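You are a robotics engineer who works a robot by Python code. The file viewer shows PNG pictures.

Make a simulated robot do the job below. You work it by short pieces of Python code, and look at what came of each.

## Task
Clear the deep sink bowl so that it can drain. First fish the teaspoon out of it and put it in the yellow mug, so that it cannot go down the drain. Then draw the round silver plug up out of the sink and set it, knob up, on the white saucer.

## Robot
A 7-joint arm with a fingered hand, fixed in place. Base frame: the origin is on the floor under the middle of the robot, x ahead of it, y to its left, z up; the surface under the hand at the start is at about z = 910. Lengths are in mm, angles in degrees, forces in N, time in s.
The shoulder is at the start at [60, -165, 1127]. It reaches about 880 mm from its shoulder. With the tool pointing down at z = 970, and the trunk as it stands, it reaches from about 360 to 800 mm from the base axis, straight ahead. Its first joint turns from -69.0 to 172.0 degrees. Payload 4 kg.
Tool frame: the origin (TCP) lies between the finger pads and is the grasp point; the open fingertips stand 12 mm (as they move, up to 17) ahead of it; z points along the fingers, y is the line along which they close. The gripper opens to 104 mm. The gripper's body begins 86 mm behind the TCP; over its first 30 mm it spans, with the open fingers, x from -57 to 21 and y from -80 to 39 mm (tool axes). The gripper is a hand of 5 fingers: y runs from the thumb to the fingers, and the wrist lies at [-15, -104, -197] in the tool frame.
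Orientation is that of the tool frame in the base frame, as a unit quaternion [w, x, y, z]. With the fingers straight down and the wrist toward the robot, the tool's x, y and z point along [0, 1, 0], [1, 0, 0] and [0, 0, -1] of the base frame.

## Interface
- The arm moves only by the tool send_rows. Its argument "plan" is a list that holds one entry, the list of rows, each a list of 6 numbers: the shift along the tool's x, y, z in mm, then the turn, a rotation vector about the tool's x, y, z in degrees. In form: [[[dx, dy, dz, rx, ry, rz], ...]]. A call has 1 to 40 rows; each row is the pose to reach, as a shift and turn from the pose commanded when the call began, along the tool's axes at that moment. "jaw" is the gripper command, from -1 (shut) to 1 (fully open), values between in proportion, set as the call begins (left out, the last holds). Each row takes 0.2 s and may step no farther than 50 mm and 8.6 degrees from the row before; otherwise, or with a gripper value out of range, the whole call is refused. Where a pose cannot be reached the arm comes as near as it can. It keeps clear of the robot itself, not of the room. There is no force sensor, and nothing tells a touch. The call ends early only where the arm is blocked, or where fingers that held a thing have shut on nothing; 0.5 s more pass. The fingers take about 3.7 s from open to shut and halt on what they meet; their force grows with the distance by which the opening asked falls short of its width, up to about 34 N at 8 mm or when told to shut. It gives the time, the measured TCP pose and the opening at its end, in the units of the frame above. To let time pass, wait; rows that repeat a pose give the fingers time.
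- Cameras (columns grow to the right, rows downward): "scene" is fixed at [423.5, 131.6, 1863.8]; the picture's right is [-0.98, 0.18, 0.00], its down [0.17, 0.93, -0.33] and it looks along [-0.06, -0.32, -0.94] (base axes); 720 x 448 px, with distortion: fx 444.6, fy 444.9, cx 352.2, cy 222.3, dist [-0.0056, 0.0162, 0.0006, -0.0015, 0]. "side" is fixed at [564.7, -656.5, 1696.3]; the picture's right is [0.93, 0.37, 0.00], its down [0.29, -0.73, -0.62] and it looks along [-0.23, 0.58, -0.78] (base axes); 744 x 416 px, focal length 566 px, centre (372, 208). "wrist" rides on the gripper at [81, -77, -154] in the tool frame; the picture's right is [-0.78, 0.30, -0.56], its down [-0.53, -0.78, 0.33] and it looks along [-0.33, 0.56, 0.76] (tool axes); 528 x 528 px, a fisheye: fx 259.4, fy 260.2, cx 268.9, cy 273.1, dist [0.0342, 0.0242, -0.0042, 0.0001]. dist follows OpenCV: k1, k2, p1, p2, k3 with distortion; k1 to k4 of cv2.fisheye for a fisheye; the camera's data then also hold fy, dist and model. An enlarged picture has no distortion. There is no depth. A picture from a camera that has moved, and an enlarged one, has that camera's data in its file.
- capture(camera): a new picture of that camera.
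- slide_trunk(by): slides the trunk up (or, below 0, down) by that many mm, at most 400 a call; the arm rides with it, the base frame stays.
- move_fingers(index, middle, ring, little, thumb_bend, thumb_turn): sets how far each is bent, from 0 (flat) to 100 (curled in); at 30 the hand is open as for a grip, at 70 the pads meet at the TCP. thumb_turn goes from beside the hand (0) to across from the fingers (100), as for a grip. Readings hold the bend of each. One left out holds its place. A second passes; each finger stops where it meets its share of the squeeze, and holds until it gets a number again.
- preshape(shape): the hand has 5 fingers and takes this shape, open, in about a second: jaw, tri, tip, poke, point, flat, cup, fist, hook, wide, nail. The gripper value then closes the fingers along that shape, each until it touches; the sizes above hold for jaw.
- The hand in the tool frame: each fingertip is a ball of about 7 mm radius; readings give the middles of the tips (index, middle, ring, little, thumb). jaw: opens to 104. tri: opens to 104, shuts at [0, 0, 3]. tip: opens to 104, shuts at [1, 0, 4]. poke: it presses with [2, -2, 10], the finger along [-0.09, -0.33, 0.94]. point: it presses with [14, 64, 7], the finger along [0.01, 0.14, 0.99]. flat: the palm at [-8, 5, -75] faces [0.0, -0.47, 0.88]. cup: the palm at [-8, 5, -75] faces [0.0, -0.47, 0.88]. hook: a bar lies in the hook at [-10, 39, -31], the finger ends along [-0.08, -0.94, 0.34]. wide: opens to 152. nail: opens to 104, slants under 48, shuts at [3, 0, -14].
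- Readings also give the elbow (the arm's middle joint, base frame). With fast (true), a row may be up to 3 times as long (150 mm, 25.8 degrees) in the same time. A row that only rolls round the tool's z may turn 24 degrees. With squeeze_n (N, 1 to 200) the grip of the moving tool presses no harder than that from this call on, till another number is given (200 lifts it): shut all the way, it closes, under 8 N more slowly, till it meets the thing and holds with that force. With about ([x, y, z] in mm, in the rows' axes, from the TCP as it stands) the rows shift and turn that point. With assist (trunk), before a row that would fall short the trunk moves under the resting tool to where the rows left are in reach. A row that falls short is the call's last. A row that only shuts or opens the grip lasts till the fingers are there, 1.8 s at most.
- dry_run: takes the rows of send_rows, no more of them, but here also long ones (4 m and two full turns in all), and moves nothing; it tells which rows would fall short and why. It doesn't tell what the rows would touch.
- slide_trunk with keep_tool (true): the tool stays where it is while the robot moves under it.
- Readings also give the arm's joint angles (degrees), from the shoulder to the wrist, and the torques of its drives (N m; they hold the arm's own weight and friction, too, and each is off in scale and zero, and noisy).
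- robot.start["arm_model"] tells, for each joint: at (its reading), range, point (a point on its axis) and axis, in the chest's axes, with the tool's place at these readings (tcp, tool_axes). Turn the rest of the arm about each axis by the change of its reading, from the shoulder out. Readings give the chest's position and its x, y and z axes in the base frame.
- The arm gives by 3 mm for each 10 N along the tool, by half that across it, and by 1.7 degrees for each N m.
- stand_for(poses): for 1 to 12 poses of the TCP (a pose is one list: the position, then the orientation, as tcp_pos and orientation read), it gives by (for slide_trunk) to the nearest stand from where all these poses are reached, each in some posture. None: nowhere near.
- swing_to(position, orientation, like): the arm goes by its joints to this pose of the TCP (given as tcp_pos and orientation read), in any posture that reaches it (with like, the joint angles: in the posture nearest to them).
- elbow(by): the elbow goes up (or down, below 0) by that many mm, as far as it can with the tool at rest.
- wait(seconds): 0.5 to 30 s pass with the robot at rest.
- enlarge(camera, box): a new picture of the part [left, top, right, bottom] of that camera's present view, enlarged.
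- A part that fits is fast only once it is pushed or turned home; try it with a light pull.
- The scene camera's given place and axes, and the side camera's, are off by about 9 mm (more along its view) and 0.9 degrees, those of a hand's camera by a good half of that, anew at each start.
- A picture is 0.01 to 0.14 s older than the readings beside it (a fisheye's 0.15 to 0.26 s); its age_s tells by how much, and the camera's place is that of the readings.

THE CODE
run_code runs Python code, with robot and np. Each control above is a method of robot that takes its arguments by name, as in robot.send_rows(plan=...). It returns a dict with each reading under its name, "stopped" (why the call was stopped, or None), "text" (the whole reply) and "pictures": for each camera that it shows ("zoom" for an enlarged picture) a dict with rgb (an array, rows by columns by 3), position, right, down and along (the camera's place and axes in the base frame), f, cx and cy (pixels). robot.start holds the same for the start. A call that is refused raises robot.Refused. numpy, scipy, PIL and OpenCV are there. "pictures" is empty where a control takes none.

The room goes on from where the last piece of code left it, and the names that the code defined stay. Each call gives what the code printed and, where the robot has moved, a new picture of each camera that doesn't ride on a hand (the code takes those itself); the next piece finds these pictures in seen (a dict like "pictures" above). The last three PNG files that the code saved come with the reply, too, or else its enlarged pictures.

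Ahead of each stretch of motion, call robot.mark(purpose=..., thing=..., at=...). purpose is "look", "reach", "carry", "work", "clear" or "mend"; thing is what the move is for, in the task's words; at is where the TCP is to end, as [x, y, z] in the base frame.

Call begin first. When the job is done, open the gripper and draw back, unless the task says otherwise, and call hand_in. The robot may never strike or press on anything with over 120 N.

Request:
begin()

```text
The code runs in /workdir/runs/start0.
time: 0.0
tcp_pos: [314.7, -414.5, 1203.8]
orientation: [-0.001, 0.706, 0.708, 0.001]
grip_width: 103.6
shape: jaw
bend: [30.0, 30.0, 30.0, 30.0, 30.0, 97.0]
fingertips: [[6.5, 58.7, 2.9], [-11.7, 59.4, 4.0], [-28.2, 59.2, 0.0], [-43.0, 57.0, -19.0], [-0.3, -58.9, 1.8]]
joint angles: [56.8, 116.2, -16.5, 110.8, 114.7, -86.1, 11.5]
joint torques: [1.14, 6.55, 6.39, -2.47, -0.13, 0.85, -0.02]
elbow: [-50.1, -473.7, 1225.3]
trunk travel left (down, up): [-622.0, 288.0]
chest position: [0.9, -3.4, 1126.4]
chest axes: [[1.0, 0.0004, -0.0002], [-0.0004, 1.0, 0.0039], [0.0002, -0.0039, 1.0]]
at 0 s; pictures: scene, side
```

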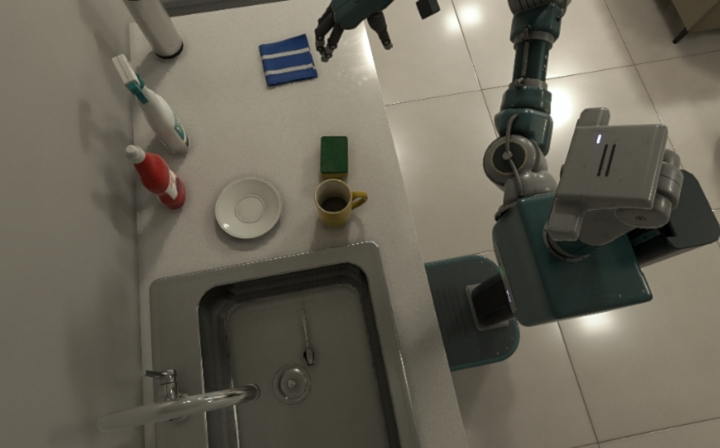

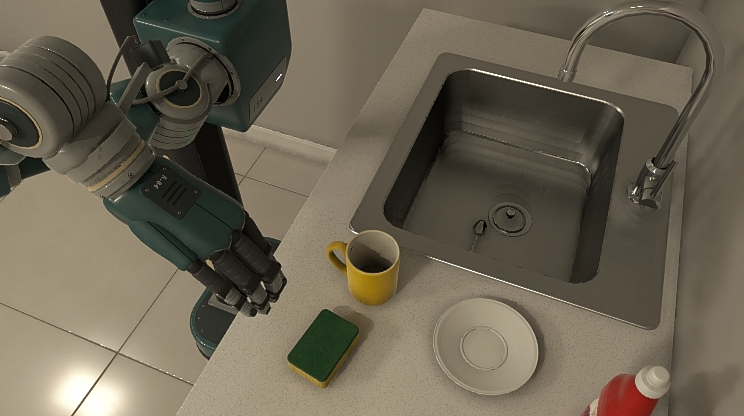

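```python
import pprint
s=robot.start
print(s.keys())
pprint.pprint(s['arm_model'])
for k,v in s['pictures'].items(): print(k,{a:b for a,b in v.items() if a!='rgb'})
z1=robot.enlarge(camera='scene',box=[240,290,360,410])
z2=robot.enlarge(camera='side',box=[440,170,560,270])
for z in (z1,z2):
    for k,v in z['pictures'].items(): print(k,{a:(b if a!='rgb' else b.shape) for a,b in v.items()})
```

```text
dict_keys(['stopped', 'text', 'time', 'tcp_pos', 'orientation', 'grip_width', 'shape', 'bend', 'fingertips', 'joint angles', 'joint torques', 'elbow', 'trunk travel left (down, up)', 'chest position', 'chest axes', 'pictures', 'arm_model'])
{'at': [56.8, 116.17, -16.46, 110.79, 114.68, -86.15, 11.55],
 'axis': [[0.0, -1.0, 0.0039],
          [-0.5474, -0.0033, -0.8368],
          [-0.369, -0.8966, 0.245],
          [-0.5652, 0.4257, 0.7067],
          [0.8208, 0.2039, 0.5336],
          [0.1605, -0.9788, 0.1271],
          [0.6021, -0.0049, -0.7984]],
 'point': [[59.7, -90.6, 0.3],
           [59.7, -160.6, 0.6],
           [22.1, -252.0, 25.5],
           [-51.0, -467.8, 97.1],
           [31.4, -464.6, 161.0],
           [210.0, -420.2, 277.2],
           [243.1, -420.5, 233.2]],
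 'range': [[-66.0, 170.0],
           [-23.0, 147.0],
           [-147.0, 147.0],
           [2.0, 144.0],
           [-164.0, 164.0],
           [-115.0, 115.0],
           [-172.0, 172.0]],
 'slides': [False, False, False, False, False, False, False],
 'tcp': [314.5, -406.5, 79.9],
 'tool_axes': [[-0.0007, 1.0, -0.0067],
               [1.0, 0.0007, 0.0003],
               [0.0004, -0.0067, -1.0]]}
scene {'position': array([ 423.5,  131.6, 1863.8]), 'right': array([-0.9834,  0.1815,  0.    ]), 'down': array([ 0.1714,  0.9287, -0.3289]), 'along': array([-0.0597, -0.3234, -0.9444]), 'f': 444.6, 'cx': 352.2, 'cy': 222.3, 'fy': 444.9, 'dist': array([-0.0056,  0.0162,  0.0006, -0.0015,  0.    ]), 'model': 'radial', 'age_s': 0.08}
wrist {'position': array([ 238.3, -335.2, 1356.7]), 'right': array([ 0.2977, -0.7771,  0.5545]), 'down': array([-0.7765, -0.5351, -0.333 ]), 'along': array([ 0.5555, -0.3315, -0.7626]), 'f': 259.4, 'cx': 268.9, 'cy': 273.1, 'fy': 260.2, 'dist': array([ 0.0342,  0.0242, -0.0042,  0.0001]), 'model': 'fisheye', 'age_s': 0.221}
side {'position': array([ 564.7, -656.5, 1696.3]), 'right': array([0.9306, 0.366 , 0.    ]), 'down': array([ 0.2861, -0.7273, -0.6239]), 'along': array([-0.2284,  0.5806, -0.7815]), 'f': 565.8, 'cx': 372.0, 'cy': 208.0, 'age_s': 0.093}
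zoom {'position': array([ 423.5,  131.6, 1863.8]), 'right': array([-0.9834,  0.1815,  0.    ]), 'down': array([ 0.1714,  0.9287, -0.3289]), 'along': array([-0.0597, -0.3234, -0.9444]), 'f': 1667.5, 'cx': 555.2, 'cy': -253.5, 'age_s': 0.08, 'rgb': (450, 720, 3)}
zoom {'position': array([ 564.7, -656.5, 1696.3]), 'right': array([0.9306, 0.366 , 0.    ]), 'down': array([ 0.2861, -0.7273, -0.6239]), 'along': array([-0.2284,  0.5806, -0.7815]), 'f': 2353.7, 'cx': -160.5, 'cy': 158.1, 'age_s': 0.093, 'rgb': (416, 744, 3)}
at 0 s; pictures: 002_zoom.png, 003_zoom.png
```

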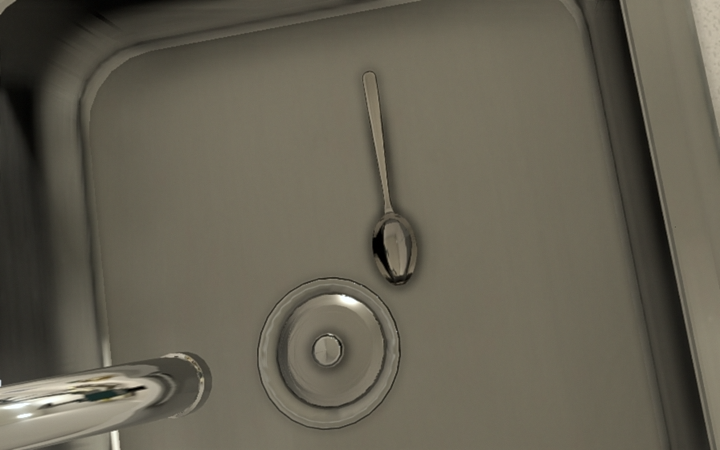

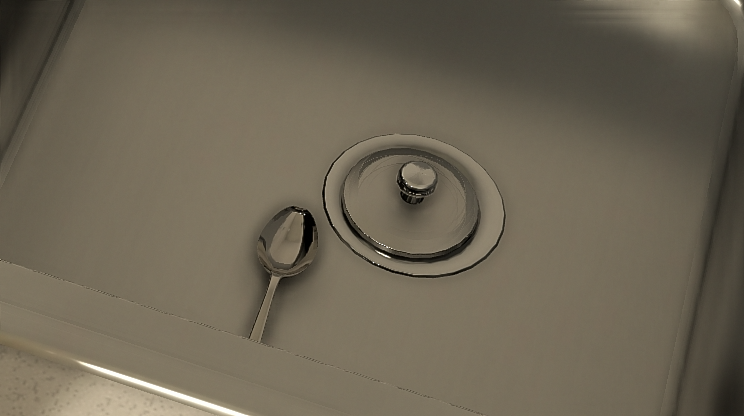

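```python
import cv2
from PIL import Image
from scipy.spatial.transform import Rotation as Rot, Slerp
np.set_printoptions(precision=1,suppress=True)
def ray(p,u,v):
    f=p['f'];fy=p.get('fy',f)
    K=np.array([[f,0,p['cx']],[0,fy,p['cy']],[0,0,1.]])
    if p.get('model')=='fisheye':
        x,y=cv2.fisheye.undistortPoints(np.array([[[u,v]]],float),K,np.array(p['dist'],float))[0,0]
    elif p.get('dist') is not None:
        x,y=cv2.undistortPoints(np.array([[[u,v]]],float),K,np.array(p['dist'],float))[0,0]
    else: x,y=(u-p['cx'])/f,(v-p['cy'])/fy
    d=x*np.array(p['right'])+y*np.array(p['down'])+np.array(p['along'])
    return np.array(p['position'],float),d/np.linalg.norm(d)
def proj(p,P):
    P=np.atleast_2d(np.array(P,float))-p['position']
    C=np.stack([P@p['right'],P@p['down'],P@p['along']],1)
    f=p['f'];fy=p.get('fy',f)
    K=np.array([[f,0,p['cx']],[0,fy,p['cy']],[0,0,1.]])
    if p.get('model')=='fisheye':
        r=cv2.fisheye.projectPoints(C[None],np.zeros(3),np.zeros(3),K,np.array(p['dist'],float))[0]
    else:
        r=cv2.projectPoints(C,np.zeros(3),np.zeros(3),K,np.array(p.get('dist',np.zeros(5)),float))[0]
    return r.reshape(-1,2)
def tri(*rays):
    A=np.zeros((3,3));b=np.zeros(3)
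    for o,d in rays:
        M=np.eye(3)-np.outer(d,d);A+=M;b+=M@o
    P=np.linalg.solve(A,b)
    return P,[round(float(np.linalg.norm(np.cross(P-o,d))),1) for o,d in rays]
def onz(r,z):
    o,d=r;return o+d*(z-o[2])/d[2]
A=z1['pictures']['zoom'];B=z2['pictures']['zoom']
SC=s['pictures']['scene'];SD=s['pictures']['side'];W0=s['pictures']['wrist']
print('knob top',tri(ray(A,327,350),ray(B,418,175)))
print('ring ctr',tri(ray(A,329,353),ray(B,414,204)))
print('spoon tip',tri(ray(A,399,285),ray(B,298,207)))
print('spoon neck',tri(ray(A,389,212),ray(B,275,276)))
z3=robot.enlarge(camera='scene',box=[200,150,380,262])['pictures']['zoom']
z4=robot.enlarge(camera='side',box=[310,220,560,400])['pictures']['zoom']
Image.fromarray(z3['rgb']).save('a.png');Image.fromarray(z4['rgb']).save('b.png');Image.fromarray(W0['rgb']).save('w.png')
```

```text
knob top (array([565.3, 119.5, 778.9]), [2.2, 2.2])
ring ctr (array([567.6, 121.2, 754.3]), [2.3, 2.3])
spoon tip (array([515.9,  89.4, 765.6]), [0.6, 0.6])
spoon neck (array([515.8,  44.5, 764.9]), [0.9, 0.9])
at 0 s; pictures: a.png, b.png, w.png
```

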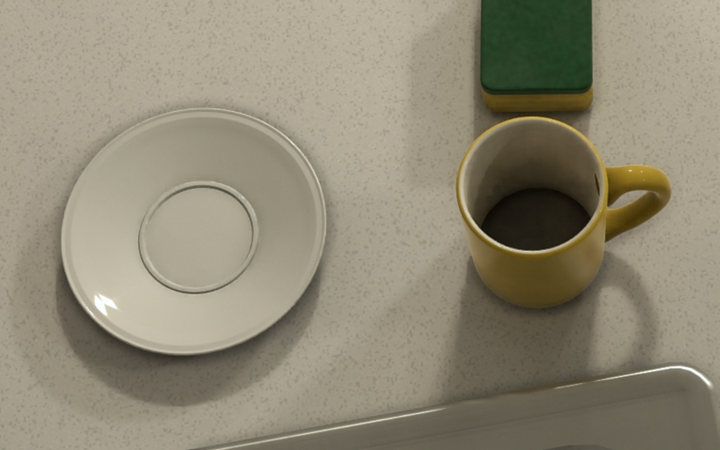

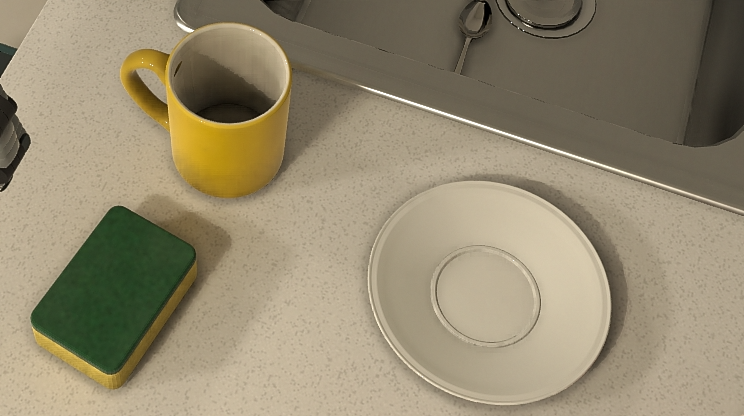

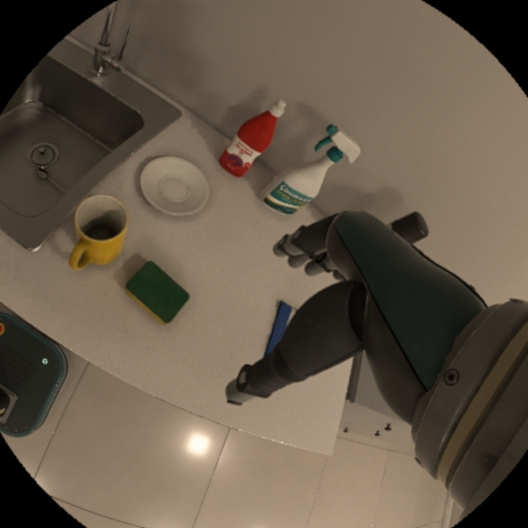

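```python
print('mug rim ctr',tri(ray(z3,532,187),ray(z4,229,74)))
print('saucer ctr',tri(ray(z3,198.5,237),ray(z4,486,296)))
print('saucer rim ctr',tri(ray(z3,194,231),ray(z4,489,293)))
for uv in [(457,187),(607,187),(532,116),(532,258)]: print(onz(ray(z3,*uv),1010))
print('sink rim scene')
for uv in [(200,300),(212,288),(280,275),(345,263),(364,275),(380,350),(398,440),(204,380),(208,440),(377,243),(150,282)]: print(uv,onz(ray(SC,*uv),912))
print('sink rim side')
for uv in [(384,212),(395,228),(480,256),(580,283),(598,272),(624,120),(612,102),(465,69),(446,78)]: print(uv,onz(ray(SD,*uv),912))
print('tap mouth',tri(ray(SC,253,392),ray(SD,566,78)))
print('tap base',tri(ray(SC,172,407),ray(SD,645,197)))
print('spoon end',onz(ray(A,369,72),762))
z5=robot.enlarge(camera='scene',box=[100,230,440,448])['pictures']['zoom']
z6=robot.enlarge(camera='side',box=[340,0,744,330])['pictures']['zoom']
z7=robot.enlarge(camera='wrist',box=[0,100,130,230])['pictures']['zoom']
Image.fromarray(z5['rgb']).save('a.png');Image.fromarray(z6['rgb']).save('b.png');Image.fromarray(z7['rgb']).save('w.png')
```

```text
mug rim ctr (array([ 397.2, -223.3, 1011.4]), [1.1, 1.1])
saucer ctr (array([ 586.9, -264.7,  921.2]), [0.3, 0.3])
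saucer rim ctr (array([ 587.9, -265.7,  928.4]), [0.4, 0.4])
[ 436.5 -230.7 1010. ]
[ 360.  -216.6 1010. ]
[ 391.5 -263.5 1010. ]
[ 404.8 -185.  1010. ]
sink rim scene
(200, 300) [714.6 -80.7 912. ]
(212, 288) [ 687.4 -101.9  912. ]
(280, 275) [ 539.8 -103.5  912. ]
(345, 263) [ 396.  -104.2  912. ]
(364, 275) [360.1 -70.3 912. ]
(380, 350) [357.4  90.  912. ]
(398, 440) [356.7 260.5 912. ]
(204, 380) [717.9  82.2 912. ]
(208, 440) [718.  193.2 912. ]
(377, 243) [ 317.8 -136.2  912. ]
(150, 282) [ 818.  -139.4  912. ]
sink rim side
(384, 212) [358.5 -74.5 912. ]
(395, 228) [ 388.6 -100.4  912. ]
(480, 256) [ 539.8 -103.1  912. ]
(580, 283) [702.3 -95.  912. ]
(598, 272) [726.4 -63.2 912. ]
(624, 120) [726.9 325.2 912. ]
(612, 102) [697.7 372.7 912. ]
(465, 69) [382.8 366.5 912. ]
(446, 78) [352.8 321.3 912. ]
tap mouth (array([ 583. ,  125.2, 1123.8]), [4.1, 4.1])
tap base (array([781. , 121.2, 920.4]), [0.6, 0.6])
spoon end [514.8 -45.8 762. ]
at 0 s; pictures: a.png, b.png, w.png
```

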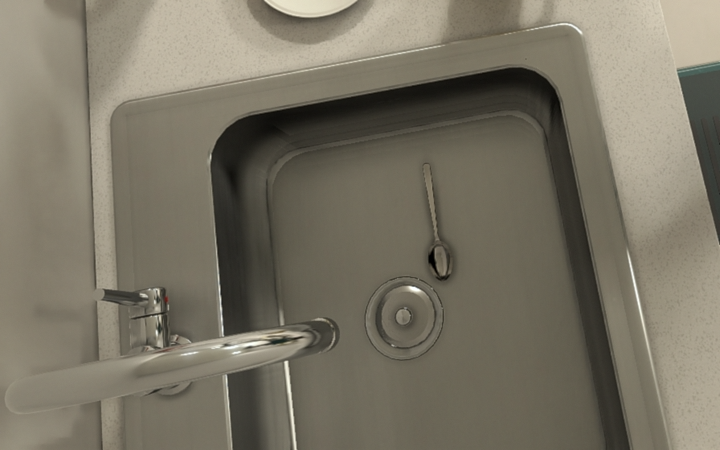

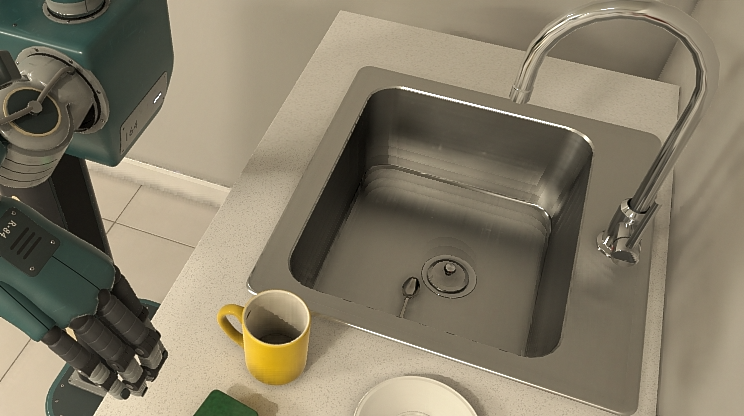

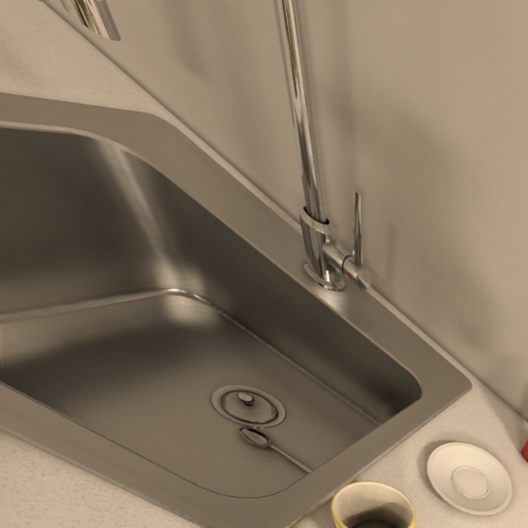

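```python
def q2R(q): return Rot.from_quat([q[1],q[2],q[3],q[0]]).as_matrix()
def R2q(R):
    q=Rot.from_matrix(R).as_quat();return [float(q[3]),float(q[0]),float(q[1]),float(q[2])]
R0=np.array([[0,1,0],[1,0,0],[0,0,-1.]]).T
def rz(a): return Rot.from_euler('z',a,degrees=True).as_matrix()
def ry(a): return Rot.from_euler('y',a,degrees=True).as_matrix()
def rx(a): return Rot.from_euler('x',a,degrees=True).as_matrix()
AM=s['arm_model']
def fk(q,chest):
    R=np.eye(3);t=np.zeros(3);pts=[]
    for i in range(7):
        a=np.array(AM['axis'][i]);a=a/np.linalg.norm(a);p=np.array(AM['point'][i])
        pts.append(R@p+t+chest)
        Ri=Rot.from_rotvec(a*np.radians(q[i]-AM['at'][i])).as_matrix()
        t=R@(p-Ri@p)+t;R=R@Ri
    return R@np.array(AM['tcp'])+t+chest,R@np.array(AM['tool_axes']).T,np.array(pts)
print(fk(s['joint angles'],np.array(s['chest position'])))
def pose(p,R): return [float(x) for x in p]+R2q(R)
for name,ps in [('spoon',[pose([515,0,745],R0)]),('plug',[pose([566,120,770],R0)]),('saucer',[pose([587,-265,940],R0)])]:
    print(name,robot.stand_for(poses=ps)['text'])
for yaw in (-30,0,30,60,90):
  for tilt in (60,75):
    R=rz(yaw)@R0@ry(-tilt)
    print(yaw,tilt,R[:,0].round(2),R[:,2].round(2),robot.stand_for(poses=[pose([397,-223,1040],R)])['text'])
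cmdP=np.array(s['tcp_pos']);cmdR=q2R(s['orientation'])
def rows_for(poses):
    return [[float(x) for x in np.r_[cmdR.T@(np.array(p)-cmdP),Rot.from_matrix(cmdR.T@R).as_rotvec(degrees=True)]] for p,R in poses]
d=robot.dry_run(plan=[rows_for([([500,-50,1100],R0),([515,0,950],R0),([515,0,745],R0)])]);print(d)
```

```text
(array([ 315.4, -409.9, 1206.2]), array([[-0.,  1.,  0.],
       [ 1.,  0., -0.],
       [-0.,  0., -1.]]), array([[  60.6,  -94. , 1126.7],
       [  60.6, -164. , 1127. ],
       [  23. , -255.4, 1151.9],
       [ -50.2, -471.1, 1223.6],
       [  32.2, -468. , 1287.4],
       [ 210.9, -423.6, 1403.5],
       [ 244. , -423.9, 1359.5]]))
spoon by: 0.0
plug by: 0.0
saucer by: 0.0
-30 60 [ 0.2  0.4 -0.9] [-0.4 -0.8 -0.5] by: 0.0
-30 75 [ 0.1  0.2 -1. ] [-0.5 -0.8 -0.3] by: 0.0
0 60 [ 0.   0.5 -0.9] [ 0.  -0.9 -0.5] by: 0.0
0 75 [ 0.   0.3 -1. ] [ 0.  -1.  -0.3] by: 0.0
30 60 [-0.2  0.4 -0.9] [ 0.4 -0.8 -0.5] by: -200.0
30 75 [-0.1  0.2 -1. ] [ 0.5 -0.8 -0.3] by: 200.0
60 60 [-0.4  0.2 -0.9] [ 0.8 -0.4 -0.5] by: -200.0
60 75 [-0.2  0.1 -1. ] [ 0.8 -0.5 -0.3] by: 200.0
90 60 [-0.5  0.  -0.9] [ 0.9 -0.  -0.5] by: -100.0
90 75 [-0.3  0.  -1. ] [ 1.  -0.  -0.3] by: 100.0
{'stopped': None, 'text': 'every row is in reach\nfingertips at the last pose, as now bent (base frame): [[574.0, 4.0, 741.0], [575.0, -13.0, 740.0], [575.0, -30.0, 744.0], [573.0, -45.0, 763.0], [457.0, -2.0, 742.0]]', 'every row is in reach': '', 'fingertips at the last pose, as now bent (base frame)': [[574.0, 4.0, 741.0], [575.0, -13.0, 740.0], [575.0, -30.0, 744.0], [573.0, -45.0, 763.0], [457.0, -2.0, 742.0]], 'pictures': {}}
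at 0 s; pictures: scene, side
```

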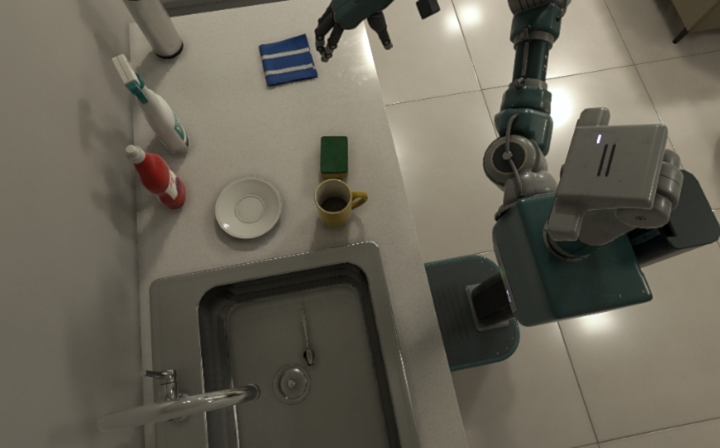

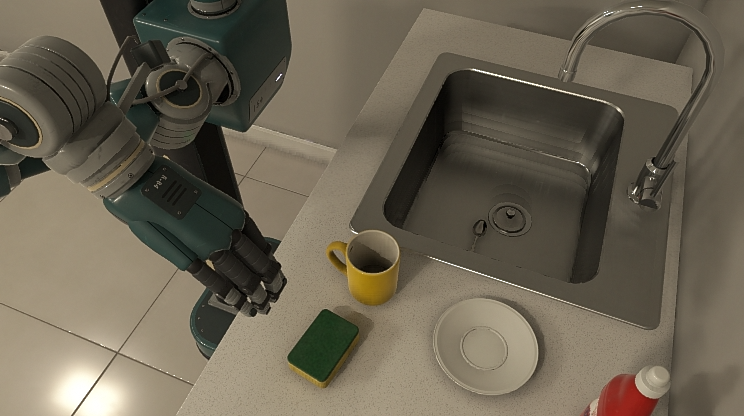

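```python
RNG=np.array(AM['range'])
def ik(q0,P,R,chest,it=60):
    q=np.array(q0,float)
    for _ in range(it):
        p,r,_p=fk(q,chest)
        e=np.r_[(P-p)/300,Rot.from_matrix(R@r.T).as_rotvec()]
        if np.linalg.norm(e)<1e-4:break
        J=np.zeros((6,7))
        for i in range(7):
            dq=q.copy();dq[i]+=0.01
            p2,r2,_p=fk(dq,chest)
            J[:,i]=np.r_[(p2-p)/300,Rot.from_matrix(r2@r.T).as_rotvec()]/np.radians(0.01)
        st=np.degrees(J.T@np.linalg.solve(J@J.T+1e-4*np.eye(6),e))
        q=np.clip(q+st*min(1,10/np.abs(st).max()),RNG[:,0],RNG[:,1])
    return q,np.linalg.norm(e)
def segd(a,b,p):
    t=np.clip((p-a)@(b-a)/((b-a)@(b-a)),0,1);return np.linalg.norm(a+t*(b-a)-p)
MUG=np.array([397,-223,1011.])
mugpts=[MUG+[39*np.cos(a),39*np.sin(a),0] for a in np.linspace(0,6.28,16)]+[np.array([325,-205,995.])]
def sim(q,P,R,ch0,way):
    for P2,R2,dz in way:
        P2=np.array(P2,float);ch2=np.array(s['chest position'])+[0,0,dz]
        sl=Slerp([0,1],Rot.from_matrix([R,R2]))
        for t in np.linspace(0,1,12)[1:]:
            q,e=ik(q,P+(P2-P)*t,sl(t).as_matrix(),ch0+(ch2-ch0)*t)
        P,R,ch0=P2,R2,ch2
        pts=fk(q,ch0)[2]
        print(P,'q',q,'e',round(e,3),'elbow',pts[3],'wr',pts[5],'mug',round(min(segd(pts[3],pts[5],m) for m in mugpts)))
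    return q
for dz in (0,120,220):
  for yaw in (0,):
    print('trunk',dz,yaw)
    sim(s['joint angles'],cmdP,cmdR,np.array(s['chest position']),[([470,-60,1100],R0,dz),([515,0,900],R0,dz),([515,0,750],R0,dz),([480,-30,1020],R0,dz),([397,-260,1130],rz(yaw)@R0@ry(-65),dz),([397,-250,1030],rz(yaw)@R0@ry(-65),dz)])
```

```text
trunk 0 0
[ 470.  -60. 1100.] q [-26.  147.   49.1 121.   98.4 -57.4  77.4] e 0.0 elbow [ 200.8 -335.5 1385.6] wr [ 365.5  -74.9 1297.2] mug 308
[515.   0. 900.] q [-66.  147.   60.9 117.1  58.4 -65.9 100.8] e 0.206 elbow [ 333.6 -334.1 1238.6] wr [ 421.4  -49.5 1119.9] mug 152
[515.   0. 750.] q [-66.  147.   44.  114.1  36.8 -58.  123.3] e 0.675 elbow [ 333.7 -337.1 1233.6] wr [ 439.  -101.7 1043.1] mug 79
[ 480.  -30. 1020.] q [-55.3 143.8  69.4 123.4  75.9 -72.7  89.8] e 0.0 elbow [ 299.1 -349.  1284.5] wr [ 375.5  -44.9 1217.2] mug 234
[ 397. -260. 1130.] q [ -29.8  140.5   51.   140.    71.3 -110.6   55.2] e 0.0 elbow [ 206.7 -367.5 1357.6] wr [ 292.5  -87.6 1226.9] mug 253
[ 397. -250. 1030.] q [ -47.3  147.    46.5  143.1   62.7 -113.5   74.1] e 0.0 elbow [ 285.2 -336.3 1316.2] wr [ 292.5  -77.6 1126.9] mug 181
trunk 120 0
[ 470.  -60. 1100.] q [-42.3 147.   47.1 128.8  72.4 -55.7  97.9] e 0.0 elbow [ 267.6 -336.1 1455.5] wr [ 365.5  -74.9 1297.2] mug 308
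[515.   0. 900.] q [-66.  147.   46.7 115.   41.2 -58.7 118.8] e 0.565 elbow [ 333.8 -336.5 1354.4] wr [ 435.5  -91.2 1174.8] mug 191
[515.   0. 750.] q [-66.  147.   35.2 110.9  20.4 -59.2 140.6] e 1.162 elbow [ 333.4 -339.1 1351.3] wr [ 449.8 -139.9 1128.6] mug 132
[ 480.  -30. 1020.] q [-66.  147.   58.4 125.5  55.9 -67.  103.7] e 0.023 elbow [ 333.7 -334.5 1357.9] wr [ 376.9  -48.3 1219.8] mug 248
[ 397. -260. 1130.] q [ -49.1  147.    42.4  143.6   59.  -112.3   76.6] e 0.0 elbow [ 291.1 -337.2 1428.1] wr [ 292.5  -87.6 1226.9] mug 253
[ 397. -250. 1030.] q [ -66.   147.    39.4  138.1   48.8 -115.    88.8] e 0.136 elbow [ 333.6 -338.1 1352.4] wr [ 305.4  -94.8 1145.4] mug 179
trunk 220 0
[ 470.  -60. 1100.] q [-61.  147.   47.3 128.8  51.  -60.2 109.3] e 0.0 elbow [ 323.4 -336.3 1478.1] wr [ 365.5  -74.9 1297.2] mug 308
[515.   0. 900.] q [-66.  147.   38.5 112.2  26.9 -57.9 133.7] e 0.952 elbow [ 333.5 -338.3 1452.1] wr [ 446.  -124.8 1241. ] mug 241
[515.   0. 750.] q [-66.  147.   29.9 109.    9.4 -64.8 152.8] e 1.606 elbow [ 333.  -340.4 1450.1] wr [ 453.3 -165.8 1209.5] mug 203
[ 480.  -30. 1020.] q [-66.  147.   45.2 122.5  39.9 -60.9 119.5] e 0.349 elbow [ 333.8 -336.9 1454. ] wr [ 394.6  -86.1 1263.6] mug 271
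[ 397. -260. 1130.] q [ -66.   147.    37.8  138.6   46.9 -115.    87.8] e 0.1 elbow [ 333.5 -338.5 1452. ] wr [ 301.9  -99.1 1240.9] mug 258
[ 397. -250. 1030.] q [ -66.   147.    31.7  131.    43.6 -114.5  102.1] e 0.563 elbow [ 333.1 -339.9 1450.5] wr [ 338.7 -122.5 1214.9] mug 218
at 0 s; pictures: none, as the robot has not moved
```

```python
from scipy.optimize import least_squares
AX=np.array(AM['axis']);AX/=np.linalg.norm(AX,axis=1)[:,None];PT=np.array(AM['point']);AT=np.array(AM['at']);TA=np.array(AM['tool_axes']).T;TC=np.array(AM['tcp'])
KS=[np.array([[0,-a[2],a[1]],[a[2],0,-a[0]],[-a[1],a[0],0]]) for a in AX]
def fk(q,chest):
    R=np.eye(3);t=np.zeros(3);pts=[]
    for i in range(7):
        p=PT[i];pts.append(R@p+t+chest)
        th=np.radians(q[i]-AT[i]);K=KS[i]
        Ri=np.eye(3)+np.sin(th)*K+(1-np.cos(th))*K@K
        t=R@(p-Ri@p)+t;R=R@Ri
    return R@TC+t+chest,R@TA,np.array(pts)
def swivel(pts):
    sh,el,wr=pts[1],pts[3],pts[5]
    n=(wr-sh)/np.linalg.norm(wr-sh);up=np.array([0,0,1.])-n*n[2];up/=np.linalg.norm(up);out=np.cross(n,up)
    return np.degrees(np.arctan2((el-sh)@out,(el-sh)@up))
def iks(q0,P,R,chest,sw):
    def f(q):
        p,r,pts=fk(q,chest)
        return np.r_[P-p,Rot.from_matrix(R@r.T).as_rotvec()*300,(swivel(pts)-sw)*2]
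    r=least_squares(f,np.clip(q0,RNG[:,0]+.1,RNG[:,1]-.1),bounds=(RNG[:,0],RNG[:,1]),max_nfev=60)
    return r.x,np.linalg.norm(r.fun)
CH0=np.array(s['chest position'])
seeds=[s['joint angles'],[60,60,-50,90,100,-40,0],[90,60,-90,90,60,-40,40]]
def survey(name,P,R,dzs=(0,120,220),sws=(20,35,50,65,80,95)):
  for dz in dzs:
    print(name,'trunk',dz)
    for sw in sws:
        best=min((iks(sd,np.array(P,float),R,CH0+[0,0,dz],sw) for sd in seeds),key=lambda x:round(x[1]))
        q,e=best;pts=fk(q,CH0+[0,0,dz])[2]
        print('  ',sw,q,round(e,1),'elbow',pts[3],'mug',round(min(segd(pts[3],pts[5],m) for m in mugpts)))
print(swivel(fk(s['joint angles'],CH0)[2]))
survey('spoon',[515,0,750],R0)
survey('mug',[397,-250,1030],R0@ry(-62))
```

```text
105.96767419766527
spoon trunk 0
   20 [ 108.7    4.7 -147.   107.4   43.4  -47.4  131.7] 32.9 elbow [ 387.6 -180.7 1220.4] mug 117
   35 [ 107.8    6.2 -147.   107.9   40.8  -47.7  132.3] 3.9 elbow [ 388.5 -189.7 1215. ] mug 108
   50 [ 101.4   14.5 -137.8  108.    39.9  -54.7  121.9] 0.0 elbow [ 389.4 -236.  1178.4] mug 79
   65 [  92.1   22.4 -125.5  108.    37.5  -62.5  110.5] 0.0 elbow [ 381.3 -278.3 1127.7] mug 43
   80 [  80.7   28.  -111.3  108.    33.6  -69.8   99.4] 0.0 elbow [ 364.2 -307.3 1070.4] mug 11
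   95 [ 67.5  30.8 -95.5 108.   28.5 -76.2  88.2] 0.0 elbow [ 339.3 -321.1 1010.4] mug 18
spoon trunk 120
   20 [  88.6    5.4 -147.    92.2   31.2  -47.8  132.6] 45.9 elbow [ 399.6 -184.9 1222.4] mug 114
   35 [  88.1    5.6 -147.    92.6   29.8  -48.6  133.6] 16.2 elbow [ 399.2 -186.4 1219.2] mug 111
   50 [  85.     9.6 -141.8   92.8   28.2  -51.5  128.3] 0.0 elbow [ 395.2 -208.7 1202.2] mug 97
   65 [  77.4   17.2 -129.3   92.8   25.4  -56.6  116. ] 0.0 elbow [ 379.3 -249.7 1163.3] mug 68
   80 [  68.    22.8 -115.4   92.8   21.5  -61.   104.1] 0.0 elbow [ 354.4 -279.5 1119.4] mug 41
   95 [  56.9   26.  -100.1   92.8   16.9  -64.7   92.2] 0.0 elbow [ 322.  -296.1 1073.3] mug 20
spoon trunk 220
   20 [  72.5    3.8 -147.    73.4   23.5  -42.3  133. ] 52.1 elbow [ 379.7 -175.8 1228.8] mug 114
   35 [  72.1    3.4 -147.    73.7   23.1  -43.5  133.6] 22.6 elbow [ 379.  -173.7 1226.7] mug 115
   50 [  70.6    4.8 -144.    73.8   21.9  -45.3  131.2] 0.0 elbow [ 375.7 -181.3 1219.1] mug 111
   65 [  64.7   11.3 -131.    73.8   18.3  -48.5  119.3] 0.0 elbow [ 359.  -216.1 1191.5] mug 90
   80 [  57.2   16.2 -117.    73.8   14.   -51.1  107.7] 0.0 elbow [ 334.4 -242.1 1160.3] mug 73
   95 [  48.6   19.1 -102.2   73.8    9.2  -53.    96.2] 0.0 elbow [ 303.6 -257.5 1127.5] mug 60
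mug trunk 0
   20 [ 149.3   15.5 -147.   143.    73.9  -90.7   83.7] 20.4 elbow [ 243.8 -242.9 1402.9] mug 195
   35 [ 146.2   22.6 -145.9  143.4   69.1  -95.5   80.8] 0.0 elbow [ 251.2 -283.2 1382.7] mug 185
   50 [ -43.7  146.7   44.6  143.4   64.2 -108.9   74.9] 0.0 elbow [ 272.5 -338.1 1328.8] mug 185
   65 [ -50.5  139.6   52.3  143.3   59.8 -115.    68.7] 13.3 elbow [ 276.  -371.4 1289.9] mug 182
   80 [ -52.8  134.    56.   143.4   56.4 -115.    62.7] 37.8 elbow [ 264.9 -396.3 1269.3] mug 179
   95 [ -56.9  127.5   61.5  143.7   51.7 -115.    55.5] 61.4 elbow [ 250.7 -422.7 1240.6] mug 175
mug trunk 120
   20 [ 121.1   15.2 -147.   137.8   61.2 -103.2   97.7] 41.9 elbow [ 352.5 -242.1 1403.9] mug 200
   35 [ 118.7   19.8 -147.   138.4   56.2 -105.9   95.9] 15.2 elbow [ 352.4 -268.2 1388.2] mug 189
   50 [ 113.8   27.1 -142.7  138.9   50.2 -112.2   90.7] 0.0 elbow [ 348.9 -307.4 1357.6] mug 185
   65 [ 110.    34.2 -136.9  138.7   45.4 -115.    83. ] 18.0 elbow [ 337.  -343.4 1332.9] mug 183
   80 [ 106.6   41.6 -131.3  138.7   39.8 -115.    74.4] 41.3 elbow [ 317.5 -378.2 1310.6] mug 180
   95 [  94.7   53.7 -117.7  139.4   27.1 -115.    59. ] 62.0 elbow [ 276.1 -427.4 1256.5] mug 170
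mug trunk 220
   20 [  99.6   19.3 -147.   126.8   46.8 -109.3   98.2] 56.9 elbow [ 383.2 -265.9 1385.1] mug 191
   35 [  98.2   21.1 -147.   127.5   43.9 -110.7   97.9] 28.1 elbow [ 380.8 -275.9 1376.9] mug 187
   50 [  96.8   23.  -146.7  128.3   40.9 -112.3   97.3] 0.0 elbow [ 377.5 -286.6 1368.3] mug 185
   65 [  92.3   30.9 -139.4  128.1   34.  -115.    88.1] 15.8 elbow [ 359.5 -327.1 1344.5] mug 182
   80 [  85.3   40.8 -129.3  128.1   23.5 -115.    75.3] 36.2 elbow [ 326.1 -374.4 1313.2] mug 175
   95 [  42.    53.2  -83.8  129.3  -11.6 -115.    41. ] 41.3 elbow [ 209.3 -424.9 1186.5] mug 158
at 0 s; pictures: none, as the robot has not moved
```

```python
seeds=[[80,15,-135,90,30,-55,115]]
survey('spoon',[515,-10,750],R0,(200,),(50,65,80))
for yaw in (0,20,40,60):
    survey('mug yaw%d'%yaw,[397,-250,1030],rz(yaw)@R0@ry(-62),(200,),(50,65,80))
for yaw in (0,30): survey('plug',[566,120,770],rz(yaw)@R0,(200,),(50,65,80))
survey('saucer',[587,-265,940],R0,(200,),(50,65,80))
survey('pre',[480,-50,1050],R0,(200,),(50,65,80))
ch=CH0+[0,0,200]
q1,e=iks(seeds[0],np.array([480,-50,1050.]),R0,ch,58)
for t in np.linspace(0,1,11):
    p,r,pts=fk(np.array(s['joint angles'])*(1-t)+q1*t,ch);print(p,r[:,2],pts[3],pts[5])
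```

```text
spoon trunk 200
   50 [  73.6    7.5 -143.4   79.    21.7  -46.8  130.7] 0.0 elbow [ 380.9 -196.8 1216.3] mug 100
   65 [  67.2   14.2 -130.4   79.    18.5  -50.2  118.4] 0.0 elbow [ 362.8 -233.3 1186.2] mug 78
   80 [  59.1   19.3 -116.2   79.    14.6  -53.   106.4] 0.0 elbow [ 336.5 -260.2 1152.1] mug 60
mug yaw0 trunk 200
   50 [ 100.    23.8 -146.1  130.9   42.5 -112.6   96.4] 0.0 elbow [ 374.3 -290.5 1366. ] mug 185
   65 [  95.9   31.3 -139.4  130.6   36.3 -115.    87.6] 17.1 elbow [ 357.7 -329.5 1343.4] mug 182
   80 [  90.    40.7 -130.6  130.6   27.2 -115.    75.9] 38.3 elbow [ 328.4 -373.9 1314.9] mug 176
mug yaw20 trunk 200
   50 [  94.5   37.5 -147.   139.3    9.5 -113.5   76.6] 12.1 elbow [ 337.5 -362.1 1332.6] mug 180
   65 [  87.6   44.7 -139.1  139.7    2.  -114.4   66.8] 0.0 elbow [ 310.4 -394.  1302.2] mug 180
   80 [  71.5   53.6 -120.7  139.7   -8.7 -113.6   51. ] 0.0 elbow [ 261.9 -427.6 1250. ] mug 179
mug yaw40 trunk 200
   50 [  88.    61.6 -147.   143.2  -26.3  -92.7   51.8] 17.1 elbow [ 231.4 -457.8 1305.5] mug 179
   65 [  81.    66.3 -137.4  143.8  -26.7  -89.9   46. ] 0.0 elbow [ 205.5 -469.9 1290.5] mug 183
   80 [ 45.3  73.1 -97.9 143.8 -29.4 -83.   33.1] 0.0 elbow [ 142.6 -483.7 1243.2] mug 183
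mug yaw60 trunk 200
   50 [  88.8   84.1 -147.   141.   -46.4  -56.2   43.2] 16.5 elbow [ 106.  -501.1 1310.6] mug 191
   65 [ -2.   87.4 -51.3 141.8 -41.2 -49.7  35.8] 0.0 elbow [  72.1 -503.  1296.7] mug 195
   80 [-43.2  74.4  -4.3 141.8 -33.5 -40.8  19.6] 0.0 elbow [  11.4 -491.2 1246.8] mug 195
plug trunk 200
   50 [  72.3  -12.  -143.5   55.8   46.4  -41.3  115.6] 0.0 elbow [ 370.1  -82.2 1210.9] mug 203
   65 [  67.6   -7.  -130.9   55.7   38.8  -46.1  107.9] 0.0 elbow [ 365.8 -108.1 1186.8] mug 177
   80 [  62.    -3.2 -118.    55.7   30.9  -50.3  100. ] 0.0 elbow [ 354.9 -128.3 1159.6] mug 151
plug trunk 200
   50 [  73.1   -5.  -141.6   58.1   31.9  -21.4   99.2] 0.0 elbow [ 378.9 -122.1 1213.5] mug 170
   65 [  68.1   -0.  -128.6   58.1   33.5  -25.4   83.3] 0.0 elbow [ 371.3 -148.5 1188.5] mug 147
   80 [  62.1    3.7 -115.2   58.1   32.6  -29.5   69.7] 0.0 elbow [ 357.4 -168.3 1160.2] mug 123
saucer trunk 200
   50 [ 102.1   48.3 -143.7   94.7   38.7  -26.8   88.6] 0.0 elbow [ 293.7 -409.8 1361.5] mug 142
   65 [  89.5   55.7 -123.2   94.7   43.4  -34.3   71.7] 0.0 elbow [ 265.9 -435.4 1315.3] mug 142
   80 [ 70.7  59.4 -96.8  94.7  44.  -42.2  58.5] 0.0 elbow [ 239.3 -446.7 1263.1] mug 142
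pre trunk 200
   50 [ 117.9   26.5 -137.9  125.2   47.   -56.1  116.2] 0.0 elbow [ 341.8 -302.9 1459.4] mug 265
   65 [ 106.5   35.  -124.5  125.2   46.   -66.   105.5] 0.0 elbow [ 339.8 -345.2 1398.9] mug 265
   80 [  91.8   40.7 -107.8  125.2   43.2  -75.7   95.2] 0.0 elbow [ 330.7 -371.3 1330.3] mug 260
[ 315.4 -409.9 1406.2] [ 0. -0. -1.] [ -50.2 -471.1 1423.6] [ 210.9 -423.6 1603.5]
[ 357.1 -403.6 1350. ] [-0.   0.1 -1. ] [ -14.9 -490.4 1387.7] [ 257.5 -435.4 1547.8]
[ 399.4 -377.  1297.7] [-0.1  0.2 -1. ] [  27.6 -501.4 1358.4] [ 306.3 -422.7 1495.9]
[ 437.8 -333.9 1251.7] [-0.1  0.3 -1. ] [  74.9 -504.  1337.2] [ 351.8 -388.8 1450.7]
[ 468.5 -279.8 1212.4] [-0.1  0.3 -0.9] [ 124.7 -498.4 1325.3] [ 388.5 -338.7 1412.9]
[ 489.  -220.9 1178.9] [-0.1  0.3 -0.9] [ 174.2 -485.  1323. ] [ 412.9 -279.  1381.1]
[ 499.  -163.5 1149.4] [-0.1  0.3 -1. ] [ 221.  -464.4 1330. ] [ 423.5 -216.8 1353.1]
[ 499.7 -113.6 1122.1] [-0.1  0.2 -1. ] [ 262.7 -437.4 1345.6] [ 421.3 -159.3 1326.5]
[ 494.2  -76.  1096. ] [-0.1  0.2 -1. ] [ 297.7 -404.9 1368.3] [ 409.5 -112.3 1299.7]
[ 486.4  -54.2 1071.3] [-0.1  0.1 -1. ] [ 324.3 -367.9 1396.6] [ 392.6  -80.1 1272.7]
[ 480.  -50. 1050.] [ 0. -0. -1.] [ 341.6 -327.3 1428.4] [ 375.5  -64.9 1247.2]
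at 0 s; pictures: none, as the robot has not moved
```

```python
from PIL import ImageDraw
def tipsW(r): return np.array(r['tcp_pos'])+np.array(r['fingertips'])@q2R(r['orientation']).T
def zoom(cam,box): return robot.enlarge(camera=cam,box=[int(b) for b in box])['pictures']['zoom']
def show(p,name,pts=None,rad=None,scale=1,gain=1.0):
    a=np.clip(255*(p['rgb']/255.)**(1/gain),0,255).astype(np.uint8)
    im=Image.fromarray(a)
    if scale!=1: im=im.resize((int(im.width*scale),int(im.height*scale)),Image.BICUBIC)
    d=ImageDraw.Draw(im)
    if pts is not None:
        for P,uv in zip(np.atleast_2d(pts),proj(p,pts)):
            u,v=(uv+.5)*scale-.5
            d.line([u-3,v,u+3,v],fill='red');d.line([u,v-3,u,v+3],fill='red')
            if rad:
                r=rad*p['f']/((P-p['position'])@p['along'])*scale;d.ellipse([u-r,v-r,u+r,v+r],outline='red')
    im.save(name)
T=tipsW(s)
h1=zoom('scene',[295,0,415,75]);h2=zoom('side',[190,255,315,325]);h3=zoom('wrist',[195,225,385,415])
show(h1,'a.png',T,7,1.5,1.5);show(h2,'b.png',T,7,1.5,1.5);show(h3,'w.png',T,7,2,1.5)
```

```text
at 0 s; pictures: a.png, b.png, w.png
```

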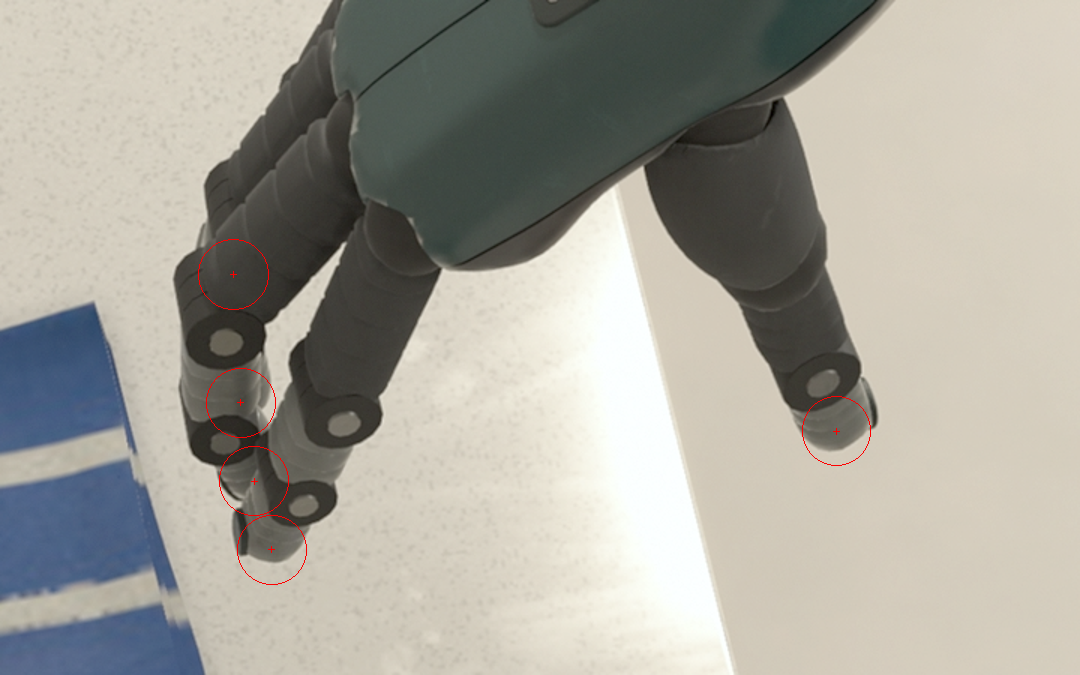

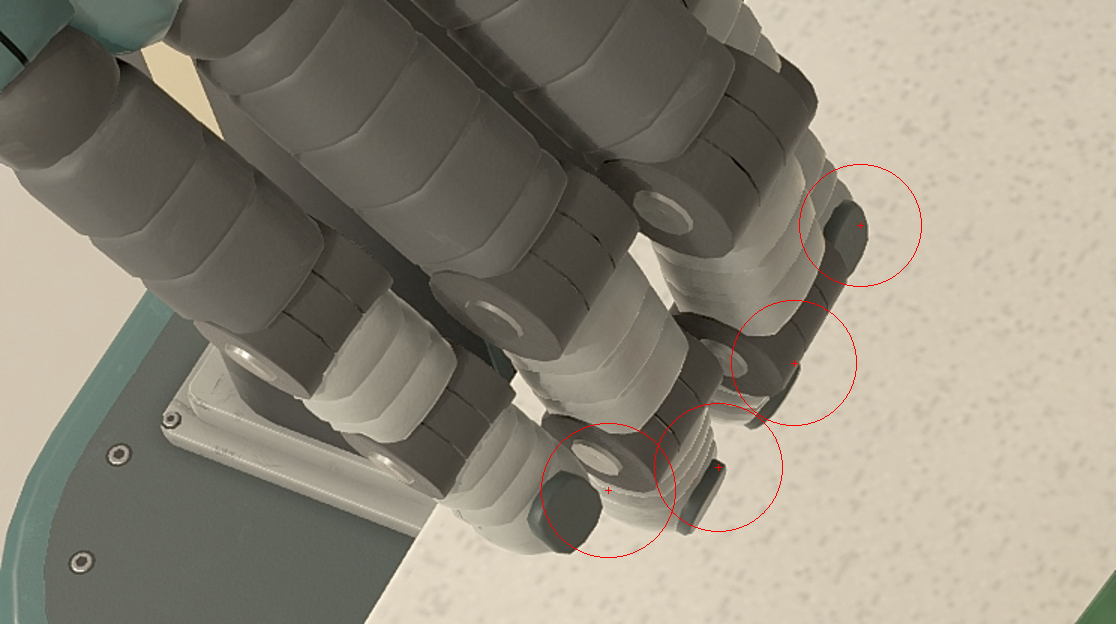

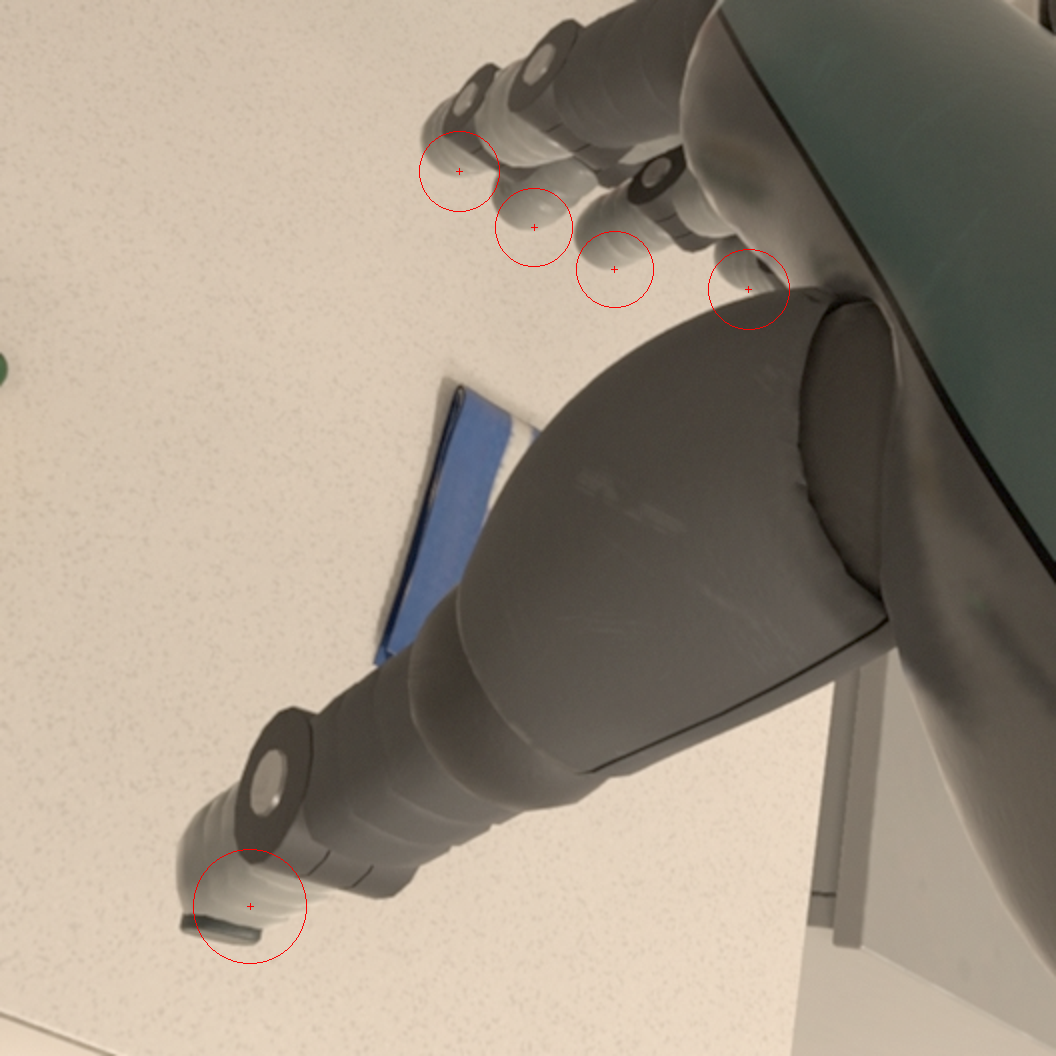

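```python
def rep(r):
    print({k:r[k] for k in ('stopped','time','tcp_pos','orientation','grip_width','bend','fingertips','joint angles','joint torques','elbow','chest position') if k in r})
robot.mark(purpose='reach',thing='teaspoon',at=[515,-5,760])
r=robot.slide_trunk(by=200,keep_tool=True);rep(r)
r=robot.preshape(shape='nail');rep(r)
ch=np.array(r['chest position'])
P1=np.array([500,-25,990.])
q1,e=iks(seeds[0],P1,R0,ch,56)
print(q1,e)
path=[fk(np.array(r['joint angles'])*(1-t)+q1*t,ch)[0] for t in np.linspace(0,1,11)]
print(np.array(path))
```

```text
{'stopped': None, 'time': 3.6, 'tcp_pos': [313.5, -416.0, 1203.4], 'orientation': [-0.001, 0.706, 0.708, 0.001], 'grip_width': 103.6, 'bend': [30.0, 30.0, 30.0, 30.0, 30.0, 97.0], 'fingertips': [[6.5, 58.7, 2.9], [-11.7, 59.4, 4.0], [-28.2, 59.2, 0.0], [-43.0, 57.0, -19.0], [-0.3, -58.9, 1.8]], 'joint angles': [70.9, 125.4, -64.4, 131.2, 98.5, -53.6, 10.2], 'joint torques': [-0.61, 3.63, 7.43, -1.76, -0.03, 0.77, 0.02], 'elbow': [-109.6, -453.6, 1392.6], 'chest position': [-1.0, -4.5, 1327.9]}
{'stopped': None, 'time': 4.5, 'tcp_pos': [314.2, -415.6, 1203.9], 'orientation': [-0.001, 0.706, 0.708, 0.001], 'grip_width': 97.7, 'bend': [31.0, 90.0, 93.0, 92.0, 33.0, 97.0], 'fingertips': [[-0.1, 57.9, 2.6], [-8.6, -3.6, -43.6], [-25.8, -7.0, -52.6], [-35.5, -9.4, -55.7], [-0.3, -58.9, 1.8]], 'joint angles': [70.9, 125.4, -64.2, 131.2, 98.6, -53.7, 10.2], 'joint torques': [-0.73, 3.93, 6.95, -1.26, -0.13, 0.77, -0.01], 'elbow': [-109.6, -453.6, 1392.6], 'chest position': [-1.0, -4.5, 1327.7]}
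[ 103.7   23.4 -133.   115.6   41.   -59.   115.5] 2.0258658661210487e-12
[[ 313.2 -411.1 1206.2]
 [ 349.  -378.8 1170.6]
 [ 382.1 -338.6 1138.7]
 [ 410.7 -292.8 1110.4]
 [ 433.6 -244.5 1085.4]
 [ 450.8 -196.5 1063.1]
 [ 463.2 -151.4 1043.1]
 [ 472.4 -111.2 1025.3]
 [ 480.3  -76.9 1009.9]
 [ 489.1  -48.5  997.8]
 [ 500.   -25.   990. ]]
at 5 s; pictures: scene, side
```

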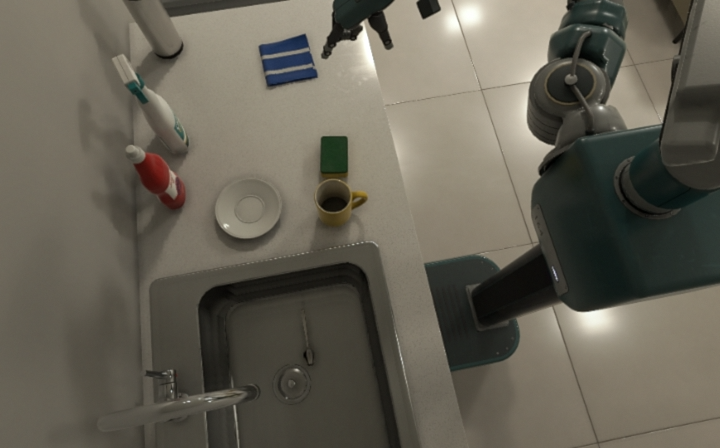

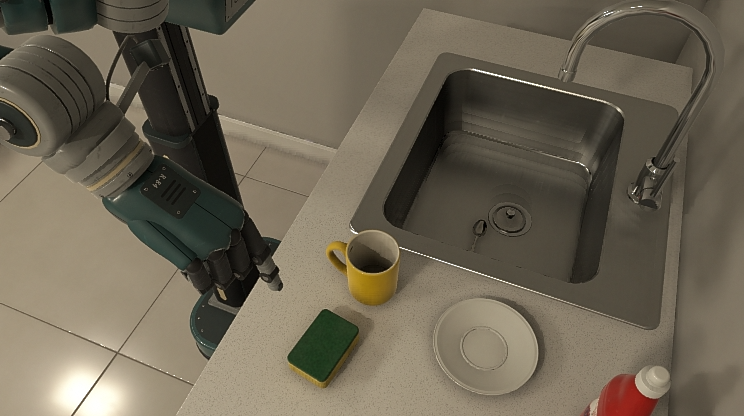

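```python
Wa=robot.capture(camera='wrist')['pictures']['wrist'];ra=r
Wa_z=zoom('wrist',[50,130,250,330])
P1=np.array([495,-35,1050.])
q1,e=iks(seeds[0],P1,R0,ch,55)
r=robot.swing_to(position=P1.tolist(),orientation=R2q(R0),like=q1.tolist());rep(r)
cmdP=P1.copy();cmdR=R0.copy()
W1=robot.capture(camera='wrist')['pictures']['wrist'];r1=r
show(W1,'w.png',np.array([[565.3,119.5,779],[516,89.4,765.6],[514.8,-45.8,762]]),None,2,1.3)
```

```text
{'stopped': None, 'time': 10.9, 'tcp_pos': [496.1, -32.9, 1049.7], 'orientation': [-0.001, 0.707, 0.707, 0.002], 'grip_width': 97.7, 'bend': [31.0, 93.0, 95.0, 96.0, 30.0, 97.0], 'fingertips': [[-0.1, 57.9, 2.6], [-9.0, -4.4, -47.2], [-25.4, -7.3, -55.3], [-37.0, -9.3, -61.0], [-0.1, -60.3, 2.2]], 'joint angles': [110.3, 29.1, -128.5, 121.6, 48.2, -61.9, 109.0], 'joint torques': [14.93, 0.07, 6.43, -0.48, -0.62, -0.34, -0.03], 'elbow': [347.6, -313.3, 1421.2], 'chest position': [3.6, 0.8, 1327.2]}
at 11 s; pictures: scene, side, w.png
```

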